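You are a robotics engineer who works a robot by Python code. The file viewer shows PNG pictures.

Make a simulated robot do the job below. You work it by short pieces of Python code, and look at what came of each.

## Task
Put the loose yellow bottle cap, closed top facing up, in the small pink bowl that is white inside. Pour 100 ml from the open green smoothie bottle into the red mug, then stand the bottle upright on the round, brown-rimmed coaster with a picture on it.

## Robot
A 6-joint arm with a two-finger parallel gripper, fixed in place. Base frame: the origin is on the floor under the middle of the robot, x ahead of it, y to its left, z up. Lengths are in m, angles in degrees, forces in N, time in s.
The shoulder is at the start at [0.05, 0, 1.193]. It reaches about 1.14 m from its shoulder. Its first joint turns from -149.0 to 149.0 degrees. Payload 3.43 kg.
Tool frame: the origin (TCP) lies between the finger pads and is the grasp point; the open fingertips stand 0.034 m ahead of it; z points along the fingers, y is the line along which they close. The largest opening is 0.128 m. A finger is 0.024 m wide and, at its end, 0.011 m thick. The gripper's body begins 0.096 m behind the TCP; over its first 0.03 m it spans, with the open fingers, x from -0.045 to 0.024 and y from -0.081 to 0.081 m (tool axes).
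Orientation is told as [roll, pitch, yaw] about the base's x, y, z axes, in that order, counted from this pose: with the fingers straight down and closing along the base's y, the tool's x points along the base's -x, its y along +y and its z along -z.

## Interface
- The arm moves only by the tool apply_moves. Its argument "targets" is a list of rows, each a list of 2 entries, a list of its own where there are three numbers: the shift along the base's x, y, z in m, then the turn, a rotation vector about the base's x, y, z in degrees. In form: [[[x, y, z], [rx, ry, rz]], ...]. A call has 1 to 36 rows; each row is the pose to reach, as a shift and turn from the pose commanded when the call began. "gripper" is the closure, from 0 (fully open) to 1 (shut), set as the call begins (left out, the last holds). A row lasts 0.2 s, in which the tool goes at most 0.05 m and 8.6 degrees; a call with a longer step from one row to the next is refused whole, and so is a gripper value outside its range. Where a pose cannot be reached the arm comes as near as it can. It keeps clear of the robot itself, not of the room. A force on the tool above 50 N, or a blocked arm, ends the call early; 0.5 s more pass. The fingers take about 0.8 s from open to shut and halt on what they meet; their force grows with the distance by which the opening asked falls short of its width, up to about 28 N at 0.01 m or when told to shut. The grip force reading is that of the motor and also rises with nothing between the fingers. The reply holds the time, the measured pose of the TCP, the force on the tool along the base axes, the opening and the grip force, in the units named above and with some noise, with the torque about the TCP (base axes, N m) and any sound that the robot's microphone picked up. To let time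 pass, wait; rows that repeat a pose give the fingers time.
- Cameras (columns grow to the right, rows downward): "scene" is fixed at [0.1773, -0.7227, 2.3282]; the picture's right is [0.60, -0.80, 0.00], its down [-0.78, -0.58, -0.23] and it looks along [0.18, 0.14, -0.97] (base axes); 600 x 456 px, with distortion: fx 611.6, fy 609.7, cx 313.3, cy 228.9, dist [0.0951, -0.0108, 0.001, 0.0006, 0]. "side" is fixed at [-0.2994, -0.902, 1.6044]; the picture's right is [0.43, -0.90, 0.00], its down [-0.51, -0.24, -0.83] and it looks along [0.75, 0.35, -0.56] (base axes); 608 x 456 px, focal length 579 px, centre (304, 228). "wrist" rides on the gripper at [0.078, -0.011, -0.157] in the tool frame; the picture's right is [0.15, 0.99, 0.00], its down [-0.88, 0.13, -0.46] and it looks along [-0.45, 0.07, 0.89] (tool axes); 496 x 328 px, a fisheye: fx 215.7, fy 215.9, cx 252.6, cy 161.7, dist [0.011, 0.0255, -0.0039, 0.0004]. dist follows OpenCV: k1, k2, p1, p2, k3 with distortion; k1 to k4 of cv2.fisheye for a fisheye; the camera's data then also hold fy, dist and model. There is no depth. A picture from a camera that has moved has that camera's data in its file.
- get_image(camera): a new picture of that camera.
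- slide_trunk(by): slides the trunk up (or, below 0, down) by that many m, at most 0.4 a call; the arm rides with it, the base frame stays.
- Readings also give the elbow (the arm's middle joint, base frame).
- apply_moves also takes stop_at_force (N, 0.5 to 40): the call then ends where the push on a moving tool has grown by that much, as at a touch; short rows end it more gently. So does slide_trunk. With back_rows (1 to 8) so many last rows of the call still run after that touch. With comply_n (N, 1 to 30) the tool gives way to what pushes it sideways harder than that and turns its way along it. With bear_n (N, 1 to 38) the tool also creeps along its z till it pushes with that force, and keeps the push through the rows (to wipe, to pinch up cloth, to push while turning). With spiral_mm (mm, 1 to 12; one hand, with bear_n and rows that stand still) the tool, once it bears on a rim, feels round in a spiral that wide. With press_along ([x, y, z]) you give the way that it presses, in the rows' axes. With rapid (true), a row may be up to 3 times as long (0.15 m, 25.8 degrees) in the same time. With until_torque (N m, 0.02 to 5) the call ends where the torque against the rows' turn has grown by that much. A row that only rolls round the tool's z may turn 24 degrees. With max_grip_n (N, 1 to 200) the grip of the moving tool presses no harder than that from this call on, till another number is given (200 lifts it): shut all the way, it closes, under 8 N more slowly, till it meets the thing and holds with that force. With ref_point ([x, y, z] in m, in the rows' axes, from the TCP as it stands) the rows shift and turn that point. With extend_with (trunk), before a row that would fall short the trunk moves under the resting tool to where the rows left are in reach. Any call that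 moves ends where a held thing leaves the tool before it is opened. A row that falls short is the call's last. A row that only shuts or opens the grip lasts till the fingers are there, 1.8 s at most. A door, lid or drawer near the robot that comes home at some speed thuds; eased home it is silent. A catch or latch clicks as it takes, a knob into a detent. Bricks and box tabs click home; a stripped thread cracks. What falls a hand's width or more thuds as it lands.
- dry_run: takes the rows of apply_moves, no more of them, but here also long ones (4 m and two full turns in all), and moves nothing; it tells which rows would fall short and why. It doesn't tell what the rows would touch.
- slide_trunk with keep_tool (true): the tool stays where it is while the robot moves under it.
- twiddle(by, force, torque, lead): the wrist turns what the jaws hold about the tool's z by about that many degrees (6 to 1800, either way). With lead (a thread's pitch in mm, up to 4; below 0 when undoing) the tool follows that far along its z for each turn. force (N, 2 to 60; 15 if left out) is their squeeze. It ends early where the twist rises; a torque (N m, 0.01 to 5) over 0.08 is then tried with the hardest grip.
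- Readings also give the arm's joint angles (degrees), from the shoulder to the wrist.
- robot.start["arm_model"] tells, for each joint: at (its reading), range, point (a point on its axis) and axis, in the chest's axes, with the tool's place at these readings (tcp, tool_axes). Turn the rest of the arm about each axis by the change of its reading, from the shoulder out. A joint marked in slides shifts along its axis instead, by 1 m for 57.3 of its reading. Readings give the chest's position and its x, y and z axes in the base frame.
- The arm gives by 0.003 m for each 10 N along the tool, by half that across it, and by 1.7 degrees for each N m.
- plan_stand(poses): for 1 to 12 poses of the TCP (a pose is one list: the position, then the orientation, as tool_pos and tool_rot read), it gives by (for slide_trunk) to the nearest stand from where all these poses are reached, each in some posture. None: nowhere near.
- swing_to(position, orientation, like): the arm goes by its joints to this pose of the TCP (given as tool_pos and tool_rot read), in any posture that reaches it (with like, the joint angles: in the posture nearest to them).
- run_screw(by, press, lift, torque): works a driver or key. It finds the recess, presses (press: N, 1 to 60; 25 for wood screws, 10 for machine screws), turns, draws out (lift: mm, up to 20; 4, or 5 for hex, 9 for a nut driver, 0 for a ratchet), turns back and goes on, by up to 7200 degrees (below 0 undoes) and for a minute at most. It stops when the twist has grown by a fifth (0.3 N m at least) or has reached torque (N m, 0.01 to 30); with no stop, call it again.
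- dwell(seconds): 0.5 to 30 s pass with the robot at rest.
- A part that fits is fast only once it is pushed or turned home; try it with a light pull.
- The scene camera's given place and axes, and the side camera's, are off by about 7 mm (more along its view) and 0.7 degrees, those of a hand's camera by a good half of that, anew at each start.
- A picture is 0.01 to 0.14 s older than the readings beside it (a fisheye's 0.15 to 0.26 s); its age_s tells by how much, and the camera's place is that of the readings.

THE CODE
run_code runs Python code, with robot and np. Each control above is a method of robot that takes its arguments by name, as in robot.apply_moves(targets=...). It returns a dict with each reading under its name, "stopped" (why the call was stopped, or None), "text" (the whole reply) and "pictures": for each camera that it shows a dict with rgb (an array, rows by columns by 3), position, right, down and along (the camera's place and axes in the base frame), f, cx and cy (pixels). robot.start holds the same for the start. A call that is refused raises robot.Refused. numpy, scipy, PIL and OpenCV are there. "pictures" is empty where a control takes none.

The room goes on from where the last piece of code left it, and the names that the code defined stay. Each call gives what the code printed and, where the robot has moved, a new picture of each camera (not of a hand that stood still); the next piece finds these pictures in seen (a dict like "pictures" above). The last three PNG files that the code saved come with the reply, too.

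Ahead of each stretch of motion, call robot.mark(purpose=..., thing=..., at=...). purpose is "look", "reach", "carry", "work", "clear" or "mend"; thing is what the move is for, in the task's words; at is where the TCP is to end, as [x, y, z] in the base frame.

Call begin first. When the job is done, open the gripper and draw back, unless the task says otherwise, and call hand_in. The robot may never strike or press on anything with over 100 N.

Request:
begin()

```text
The code runs in /workdir/runs/start0.
time: 0.0
tool_pos: [0.7185, -0.3954, 1.1151]
tool_rot: [0.0, 0.0, 0.0]
ft_force: [0.0, 0.6, -0.3]
wrist_torque: [-0.02, -0.03, 0.01]
finger_gap: 0.1278
grip_force: 0.1
joint angles: [30.6, 102.1, 0.0, 15.7, 0.0, -102.1, -30.6]
elbow: [0.6334, -0.3442, 1.3386]
trunk travel left (down, up): [-0.668, 0.042]
chest position: [-0.0007, -0.0002, 1.1927]
chest axes: [[1.0, 0.0, 0.0001], [0.0, 1.0, 0.0], [-0.0001, 0.0, 1.0]]
at 0 s; pictures: scene, wrist, side
```

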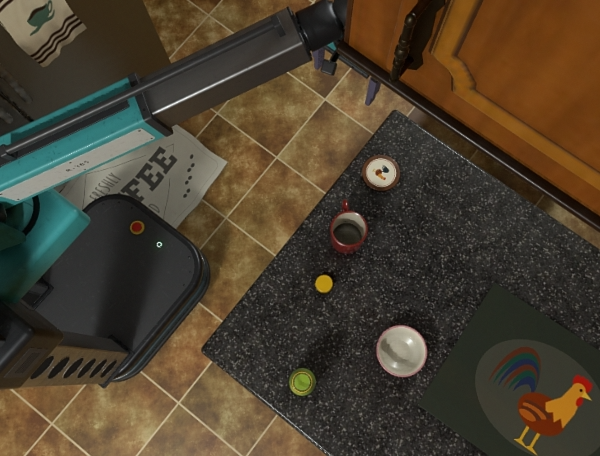

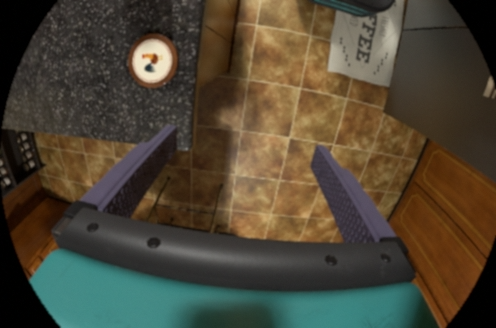

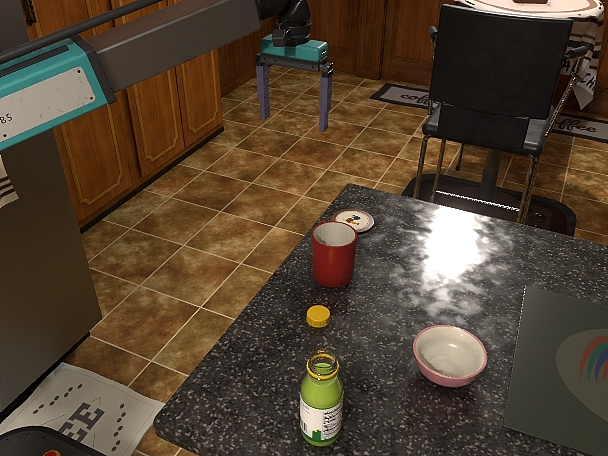

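```python
import pprint
s=robot.start
for k,v in s.items():
    if k!='pictures': print(k, v)
for c,p in s['pictures'].items():
    print(c,{k:(v if k!='rgb' else v.shape) for k,v in p.items()})
print([m for m in dir(robot) if not m.startswith('_')])
from PIL import Image
def crop(rgb,box,sc,name):
    im=Image.fromarray(np.asarray(rgb).astype(np.uint8)).crop(box)
    im=im.resize((im.width*sc,im.height*sc),Image.BICUBIC); im.save(name)
crop(s['pictures']['scene']['rgb'],(260,140,460,420),4,'a.png')
crop(s['pictures']['side']['rgb'],(270,195,510,456),4,'b.png')
```

```text
stopped None
text time: 0.0
tool_pos: [0.7185, -0.3954, 1.1151]
tool_rot: [0.0, 0.0, 0.0]
ft_force: [0.0, 0.6, -0.3]
wrist_torque: [-0.02, -0.03, 0.01]
finger_gap: 0.1278
grip_force: 0.1
joint angles: [30.6, 102.1, 0.0, 15.7, 0.0, -102.1, -30.6]
elbow: [0.6334, -0.3442, 1.3386]
trunk travel left (down, up): [-0.668, 0.042]
chest position: [-0.0007, -0.0002, 1.1927]
chest axes: [[1.0, 0.0, 0.0001], [0.0, 1.0, 0.0], [-0.0001, 0.0, 1.0]]
time 0.0
tool_pos [0.7185, -0.3954, 1.1151]
tool_rot [0.0, 0.0, 0.0]
ft_force [0.0, 0.6, -0.3]
wrist_torque [-0.02, -0.03, 0.01]
finger_gap 0.1278
grip_force 0.1
joint angles [30.6, 102.1, 0.0, 15.7, 0.0, -102.1, -30.6]
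elbow [0.6334, -0.3442, 1.3386]
trunk travel left (down, up) [-0.668, 0.042]
chest position [-0.0007, -0.0002, 1.1927]
chest axes [[1.0, 0.0, 0.0001], [0.0, 1.0, 0.0], [-0.0001, 0.0, 1.0]]
arm_model {'at': [30.58, 102.15, 0.0, 15.7, 0.0, -102.15, -30.58], 'range': [[-147.0, 147.0], [38.0, 138.0], [0.0, 0.0], [0.0, 22.0], [-164.0, 164.0], [-115.0, 115.0], [-172.0, 172.0]], 'point': [[0.0501, 0.0, -0.1298], [0.0501, 0.0, 0.0002], [0.3867, -0.1989, 0.0843], [0.6341, -0.3451, 0.1462], [0.6341, -0.3451, 0.1462], [0.7183, -0.3949, 0.1672], [0.7183, -0.3949, 0.1022]], 'axis': [[-0.0001, 0.0, -1.0], [-0.5087, -0.8609, 0.0], [0.0, 0.0, 0.0], [0.8416, -0.4973, 0.2104], [0.8416, -0.4973, 0.2104], [-0.5088, -0.8609, 0.0001], [-0.0001, -0.0001, -1.0]], 'slides': [False, False, False, True, False, False, False], 'tcp': [0.7183, -0.3949, -0.0788], 'tool_axes': [[-1.0, 0.0001, 0.0001], [0.0001, 1.0, -0.0001], [-0.0001, -0.0001, -1.0]]}
scene {'position': array([ 0.1773, -0.7227,  2.3282]), 'right': array([ 0.5988, -0.8009,  0.    ]), 'down': array([-0.7795, -0.5829, -0.2294]), 'along': array([ 0.1837,  0.1374, -0.9733]), 'f': 611.6, 'cx': 313.3, 'cy': 228.9, 'fy': 609.7, 'dist': array([ 0.0951, -0.0108,  0.001 ,  0.0006,  0.    ]), 'model': 'radial', 'age_s': 0.023, 'rgb': (456, 600, 3)}
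wrist {'position': array([ 0.6419, -0.4057,  1.2716]), 'right': array([-0.1471,  0.9891, -0.0016]), 'down': array([0.8806, 0.1318, 0.4552]), 'along': array([ 0.4505,  0.0656, -0.8904]), 'f': 215.7, 'cx': 252.6, 'cy': 161.7, 'fy': 215.9, 'dist': array([ 0.011 ,  0.0255, -0.0039,  0.0004]), 'model': 'fisheye', 'age_s': 0.22, 'rgb': (328, 496, 3)}
side {'position': array([-0.2994, -0.902 ,  1.6044]), 'right': array([ 0.4288, -0.9034,  0.    ]), 'down': array([-0.5082, -0.2412, -0.8268]), 'along': array([ 0.7469,  0.3546, -0.5625]), 'f': 579.2, 'cx': 304.0, 'cy': 228.0, 'age_s': 0.043, 'rgb': (456, 608, 3)}
['Refused', 'start']
at 0 s; pictures: a.png, b.png
```

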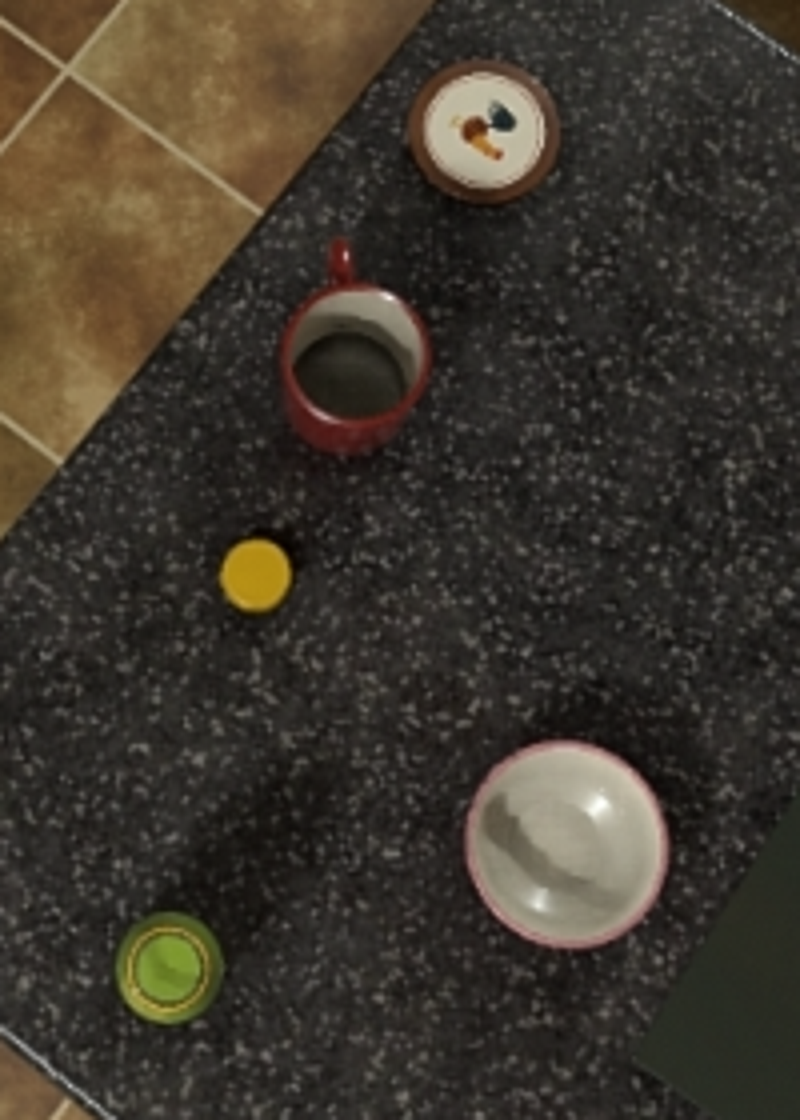

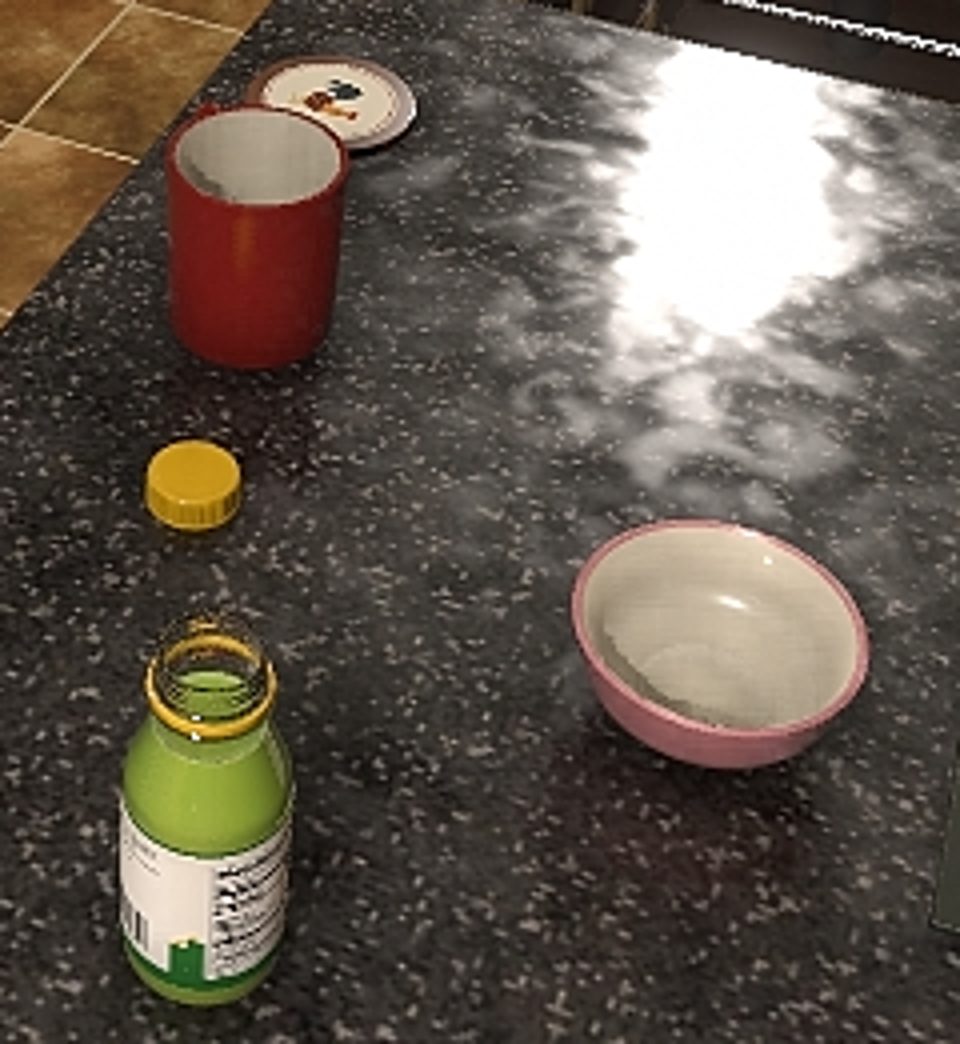

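```python
import cv2
from scipy.spatial.transform import Rotation as Rot
from scipy.optimize import least_squares
def K(p): return np.array([[p['f'],0,p['cx']],[0,p.get('fy',p['f']),p['cy']],[0,0,1.]])
def Rc(p): return np.array([p['right'],p['down'],p['along']],float)
def ray(p,uv):
    uv=np.array(uv,float).reshape(-1,1,2)
    m=p.get('model')
    if m=='fisheye': n=cv2.fisheye.undistortPoints(uv,K(p),np.array(p['dist'],float))
    elif m=='radial': n=cv2.undistortPoints(uv,K(p),np.array(p['dist'],float))
    else: n=cv2.undistortPoints(uv,K(p),None)
    n=n.reshape(-1,2); d=np.c_[n,np.ones(len(n))]@Rc(p)
    d/=np.linalg.norm(d,axis=1)[:,None]
    return d if len(d)>1 else d[0]
def proj(p,X):
    X=np.array(X,float).reshape(-1,3); Y=(X-p['position'])@Rc(p).T
    m=p.get('model')
    if m=='fisheye': uv,_=cv2.fisheye.projectPoints(Y.reshape(-1,1,3),np.zeros(3),np.zeros(3),K(p),np.array(p['dist'],float))
    else: uv,_=cv2.projectPoints(Y.reshape(-1,1,3),np.zeros(3),np.zeros(3),K(p),np.array(p['dist'],float) if m=='radial' else None)
    uv=uv.reshape(-1,2); return uv if len(uv)>1 else uv[0]
def onz(p,uv,z):
    d=ray(p,uv); t=(z-p['position'][2])/d[...,2]
    return p['position']+d*np.asarray(t)[...,None]
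def tri(*obs):
    A=np.zeros((3,3));b=np.zeros(3)
    for p,uv in obs:
        d=ray(p,uv);M=np.eye(3)-np.outer(d,d);A+=M;b+=M@p['position']
    X=np.linalg.solve(A,b)
    return X,[np.round(proj(p,X)-uv,1) for p,uv in obs]
def avg(cam,n=6):
    L=[robot.get_image(camera=cam) for i in range(n)]
    ps=[l['pictures'][cam] if 'pictures' in l else l for l in L]
    p=dict(ps[-1]); p['rgb']=np.mean([q['rgb'].astype(float) for q in ps],0); return p
r=robot.get_image(camera='side'); print(r.keys(), r.get('time'))
S0=avg('scene');D0=avg('side');W0=avg('wrist')
print(robot.get_image(camera='side').get('time'))
a=lambda x,y:np.array([260+(x+.5)/4-.5,140+(y+.5)/4-.5]); b=lambda x,y:np.array([270+(x+.5)/4-.5,195+(y+.5)/4-.5])
np.set_printoptions(precision=4,suppress=True)
print('cap',tri((S0,a(256,574)),(D0,b(193,471))))
print('mug',tri((S0,a(356,356)),(D0,b(258,157))))
print('bowl',tri((S0,a(567,844)),(D0,b(720,629))))
print('coaster',tri((S0,a(485,130)),(D0,b(331,102))),tri((S0,a(485,130)),(D0,b(331,102)),(W0,(153,61))))
print('ring',tri((S0,a(167,968)),(D0,b(211,686))))
print('corner',tri((S0,(395,109.5)),(D0,(348,183))))
crop(D0['rgb'],(285,335,360,456),9,'a.png');crop(S0['rgb'],(280,360,325,405),16,'b.png');crop(W0['rgb'],(0,0,496,328),2,'c.png')
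```

```text
dict_keys(['stopped', 'text', 'taken', 'pictures']) None
None
cap (array([ 0.3484, -0.6216,  0.9574]), [array([-0.8, -0.2]), array([1.1, 0. ])])
mug (array([ 0.4675, -0.5985,  1.0321]), [array([-1.2, -0.3]), array([1.5, 0. ])])
bowl (array([ 0.3279, -0.8417,  0.9838]), [array([-1.6, -0.7]), array([2.5, 0.2])])
coaster (array([ 0.6432, -0.5691,  0.9474]), [array([-1.7, -0.5]), array([1.9, 0.1])]) (array([ 0.6535, -0.5655,  0.9363]), [array([-0.9, -3.1]), array([1.8, 1.6]), array([-0.9, -2.5])])
ring (array([ 0.1506, -0.7131,  1.0697]), [array([-0.,  0.]), array([-0.1, -0. ])])
corner (array([ 0.7962, -0.5008,  0.9392]), [array([-2.4, -0.6]), array([2.6, 0.1])])
at 0 s; pictures: a.png, b.png, c.png
```

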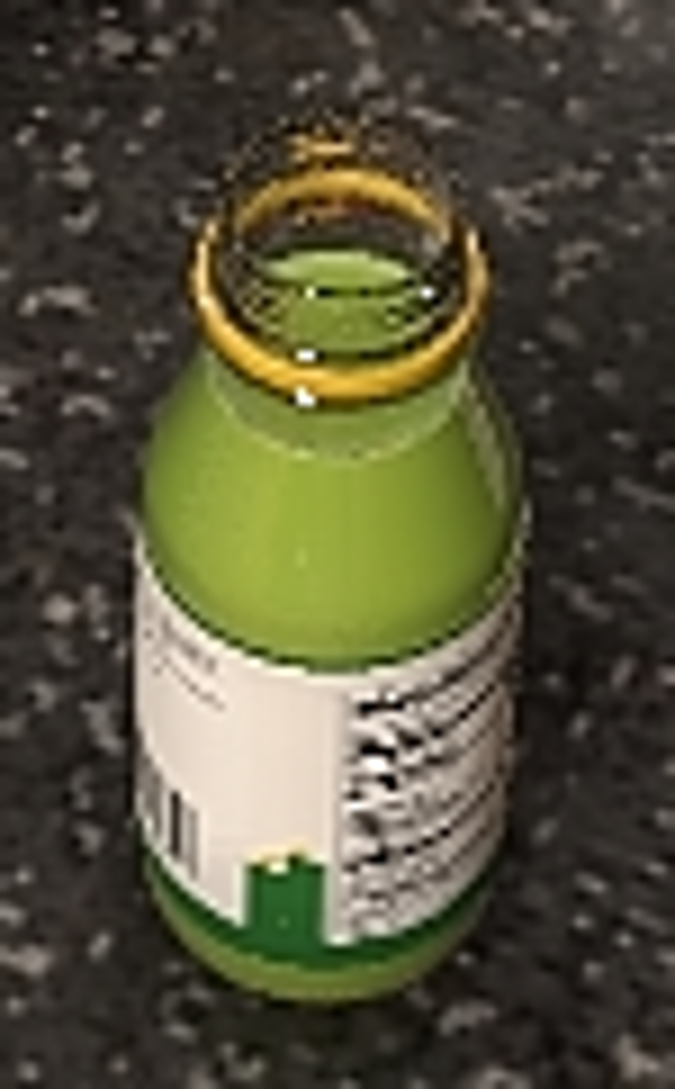

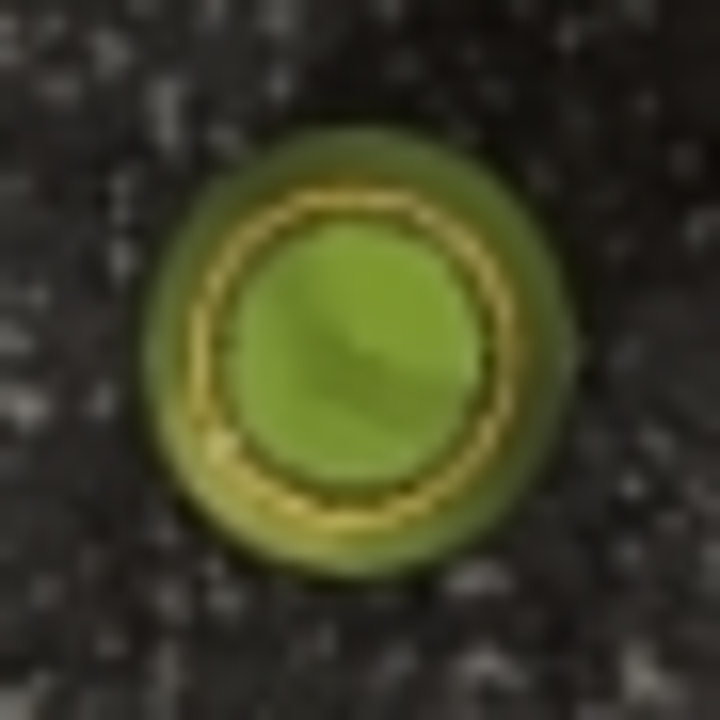

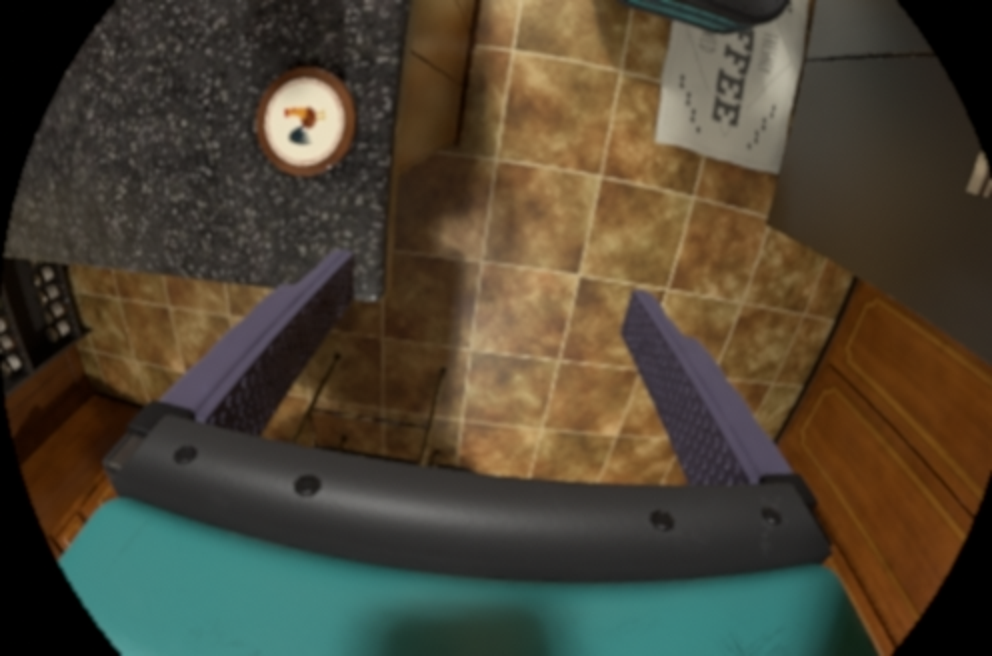

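```python
from PIL import ImageDraw
R0=np.diag([-1.,1,-1])
def toolR(rpy): return Rot.from_euler('xyz',rpy,degrees=True).as_matrix()@R0
def over(p,box,sc,name,curves=[],pts=[],gain=1.0,gamma=1.0):
    rgb=np.clip(255*(np.clip(np.asarray(p['rgb'],float)*gain,0,255)/255)**gamma,0,255).astype(np.uint8)
    im=Image.fromarray(rgb).crop(box); im=im.resize((im.width*sc,im.height*sc),Image.BICUBIC); d=ImageDraw.Draw(im)
    T=lambda uv:[((u-box[0]+.5)*sc-.5,(v-box[1]+.5)*sc-.5) for u,v in np.reshape(uv,(-1,2))]
    for c in curves: d.line(T(proj(p,c)),fill=(0,255,255),width=1)
    for c in pts:
        for x,y in T(proj(p,c)): d.ellipse((x-2,y-2,x+2,y+2),fill=(255,0,0))
    if name: im.save(name)
    return im
def tips(r):
    R=toolR(r['tool_rot']);P=np.array(r['tool_pos']);g=r['finger_gap']/2;out=[]
    for sg in(-1,1):
        q=np.array([[-.012,sg*g,.034],[.012,sg*g,.034],[.012,sg*(g+.011),.034],[-.012,sg*(g+.011),.034],[-.012,sg*g,.034]])
        out.append(q@R.T+P)
    return out
over(S0,(300,20,400,120),9,'a.png',tips(s),gamma=.7);over(D0,(240,20,350,145),8,'b.png',tips(s),gamma=.7);over(W0,(120,100,380,220),4,'c.png',tips(s))
```

```text
at 0 s; pictures: a.png, b.png, c.png
```

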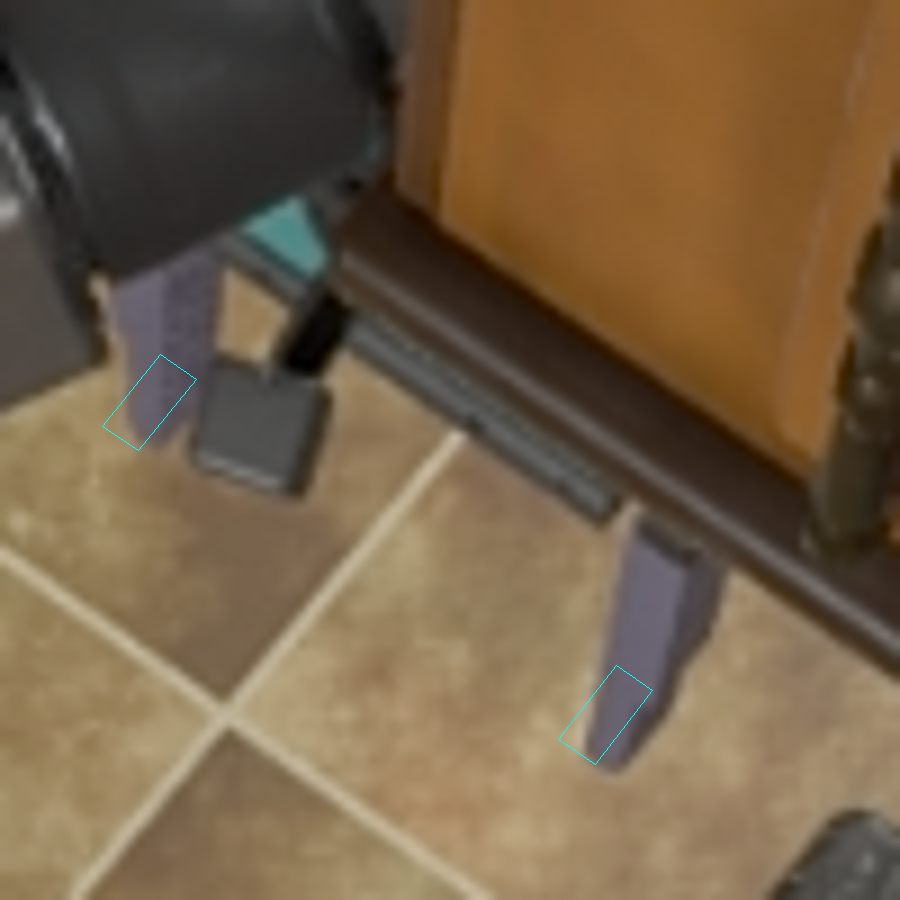

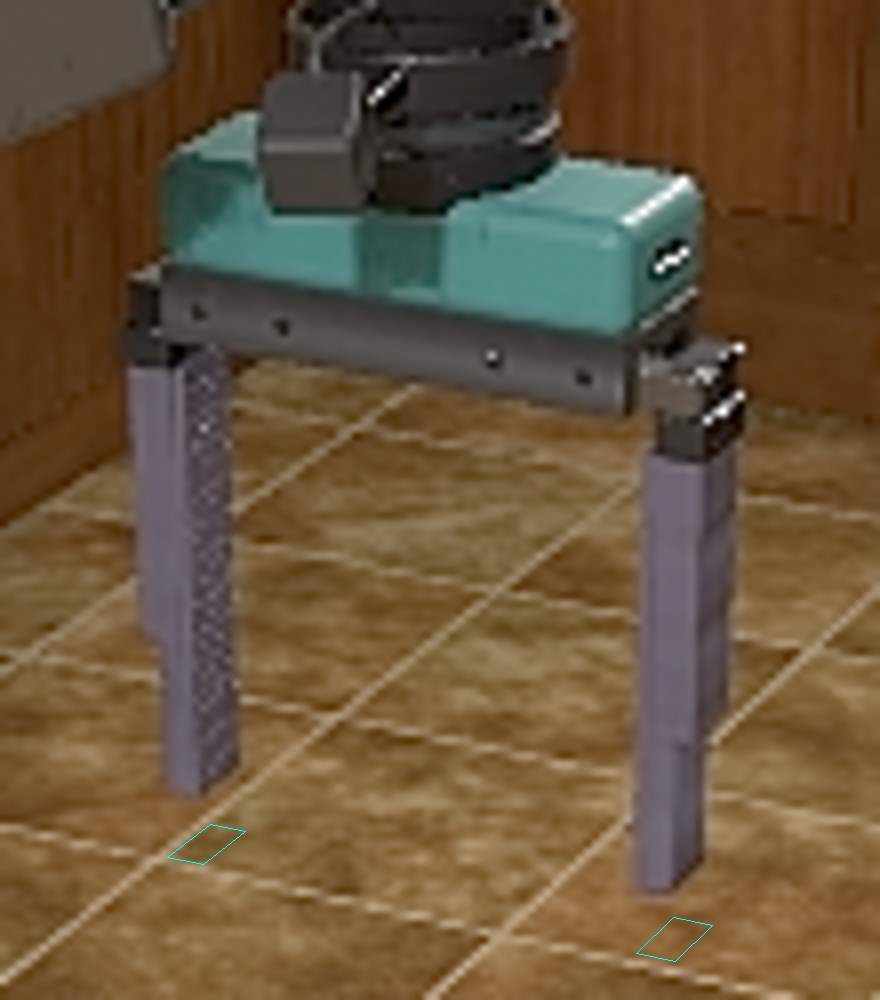

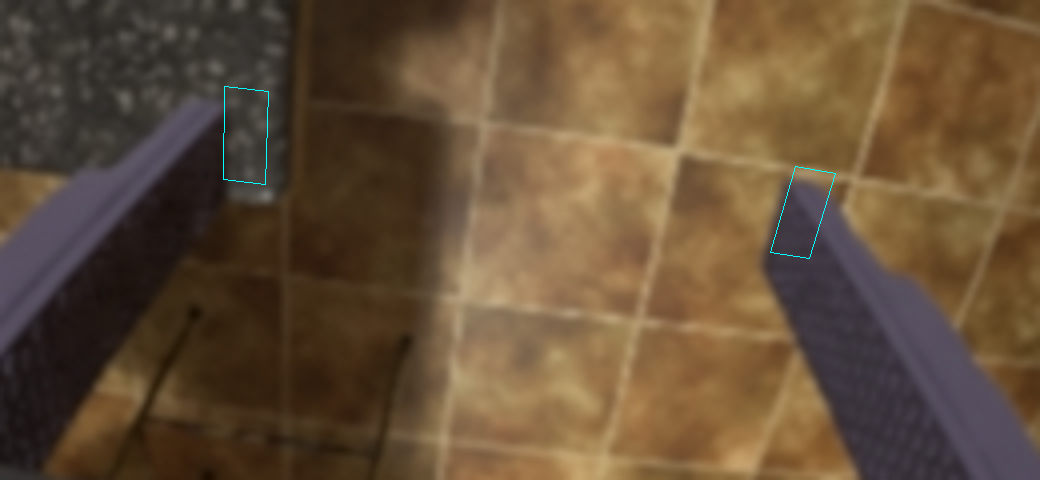

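```python
from scipy.interpolate import CubicSpline, PchipInterpolator
from scipy.spatial.transform import Slerp
cmdP=np.array(s['tool_pos'],float); cmdR=toolR(s['tool_rot'])
def rows_of(poses):
    return [[list(map(float,P-cmdP)),list(map(float,Rot.from_matrix(R@cmdR.T).as_rotvec(degrees=True)))] for P,R in poses]
def timed(fn,vmax=0.04,wmax=7.0,nmin=3):
    # fn(u)->(P,R), u in 0..1 ; smooth start and stop
    us=np.linspace(0,1,301);L=[fn(u) for u in us]
    c=np.r_[0,np.cumsum([max(np.linalg.norm(L[i+1][0]-L[i][0])/vmax,np.degrees(Rot.from_matrix(L[i+1][1]@L[i][1].T).magnitude())/wmax,1e-9) for i in range(300)])]
    n=nmin
    while True:
        t=(np.arange(n)+.5); v=np.minimum(1,np.minimum(t,n-t)/2.5)
        if v.sum()>=c[-1]: break
        n+=1
    return [fn(u) for u in np.interp(np.cumsum(v)/v.sum()*c[-1],c,us)]
def bez(pts):
    pts=np.array(pts,float)
    def f(u):
        q=pts.copy()
        while len(q)>1: q=q[:-1]*(1-u)+q[1:]*u
        return q[0]
    return f
def path(pts,R1=None,**k):
    f=bez([cmdP]+list(pts)); R1=cmdR if R1 is None else R1
    sl=Slerp([0,1],Rot.from_matrix([cmdR,R1]))
    return timed(lambda u:(f(u),sl(np.clip(u,0,1)).as_matrix()),**k)
def show(r): print({k:r[k] for k in ['time','tool_pos','tool_rot','ft_force','wrist_torque','finger_gap','grip_force','joint angles','stopped'] if k in r}); print([l for l in r['text'].split('\n') if l.split(':')[0] not in ('time','tool_pos','tool_rot','ft_force','wrist_torque','finger_gap','grip_force','joint angles','elbow','chest axes','trunk travel left (down, up)')])
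def go(poses,**k):
    global cmdP,cmdR,last
    r=robot.apply_moves(targets=rows_of(poses),**k)
    if r['stopped']: cmdP=np.array(r['tool_pos']);cmdR=toolR(r['tool_rot'])
    else: cmdP,cmdR=poses[-1][0].copy(),poses[-1][1].copy()
    last=r; show(r); return r
tgt=[0.345,-0.62,1.08]
ps=path([[0.40,-0.587,1.135],tgt]); print(len(ps), np.array([p for p,_ in ps]))
print(robot.dry_run(targets=rows_of(ps))['text'])
robot.mark(purpose='reach',thing='yellow bottle cap',at=tgt)
r1=go(ps,gripper=0.45)
S1=avg('scene');D1=avg('side');W1=avg('wrist')
over(W1,(0,0,496,328),3,'c.png',tips(r1))
```

```text
14 [[ 0.712  -0.3993  1.1155]
 [ 0.6924 -0.4111  1.1166]
 [ 0.6597 -0.4308  1.1182]
 [ 0.6271 -0.4504  1.1194]
 [ 0.5944 -0.4701  1.1202]
 [ 0.5617 -0.4897  1.1204]
 [ 0.529  -0.5094  1.1199]
 [ 0.4964 -0.529   1.1185]
 [ 0.4637 -0.5486  1.1161]
 [ 0.4312 -0.5682  1.112 ]
 [ 0.399  -0.5875  1.1056]
 [ 0.3677 -0.6064  1.0949]
 [ 0.3502 -0.6169  1.0846]
 [ 0.345  -0.62    1.08  ]]
every row is in reach
{'time': 3.2, 'tool_pos': [0.3433, -0.6175, 1.0792], 'tool_rot': [0.0, -0.1, 0.0], 'ft_force': [-0.4, 0.3, 1.4], 'wrist_torque': [0.04, 0.02, 0.03], 'finger_gap': 0.07, 'grip_force': 0.0, 'joint angles': [64.6, 100.9, 0.0, 10.1, 0.1, -100.9, -64.6], 'stopped': None}
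["joints allow a turn about the tool's z of: [230.0, -100.0]", 'chest position: [-0.0008, -0.0003, 1.1927]']
at 3 s; pictures: scene, wrist, side, c.png
```

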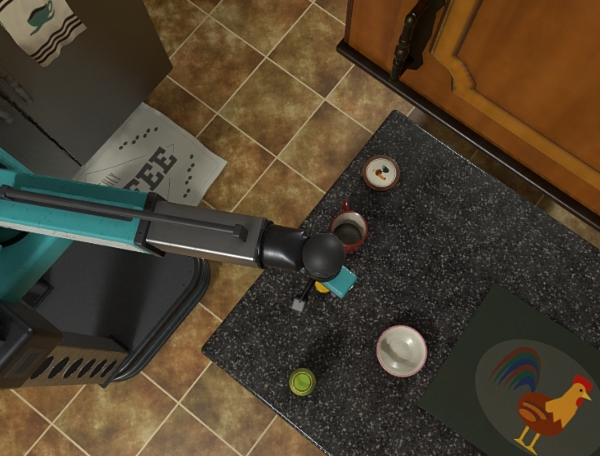

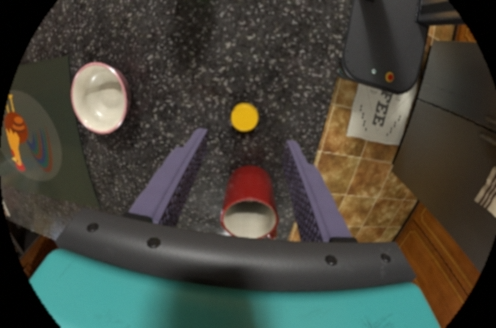

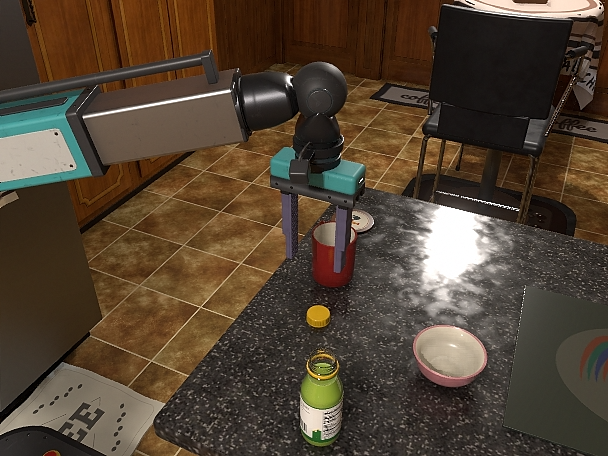

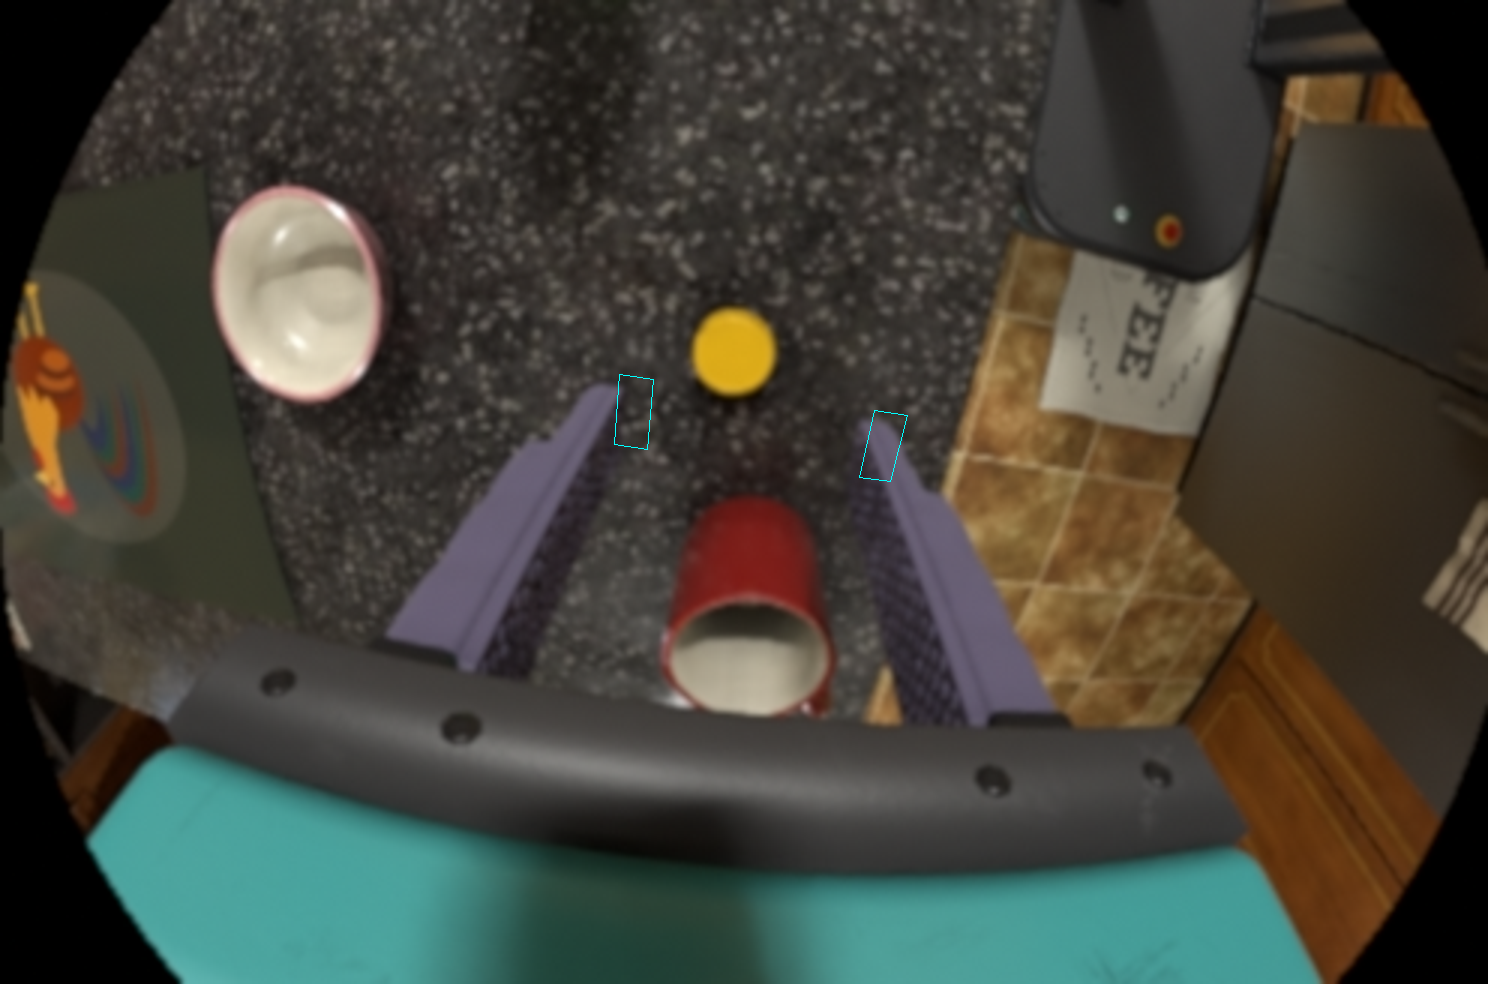

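```python
print(W1['position'], r1['pictures']['wrist']['position'] if r1['pictures'] else None, seen['wrist']['position'])
def rect(p,z,x0,x1,y0,y1,res):
    xs=np.arange(x0,x1,res);ys=np.arange(y0,y1,res);X,Y=np.meshgrid(xs,ys)
    uv=proj(p,np.c_[X.ravel(),Y.ravel(),np.full(X.size,z)]).reshape(*X.shape,2).astype(np.float32)
    return cv2.remap(np.asarray(p['rgb'],np.float32),uv[...,0],uv[...,1],cv2.INTER_CUBIC)
ims=[rect(p,0.93,0.05,0.85,-1.05,-0.45,0.001) for p in (S0,D0,W0,W1)]
Image.fromarray(np.clip(np.vstack([np.hstack(ims[:2]),np.hstack(ims[2:])])*1.6,0,255).astype(np.uint8)).save('a.png')
ims=[rect(p,0.0,0.2,1.8,-0.7,0.5,0.002) for p in (S1,D0,W0,W1)]
Image.fromarray(np.clip(np.vstack([np.hstack(ims[:2]),np.hstack(ims[2:])])*1.3,0,255).astype(np.uint8)).save('c.png')
over(D1,(260,140,380,290),8,'b.png',tips(r1),gamma=.7)
```

```text
[ 0.2667 -0.6294  1.2354] None [ 0.2667 -0.6294  1.2354]
at 3 s; pictures: a.png, c.png, b.png
```

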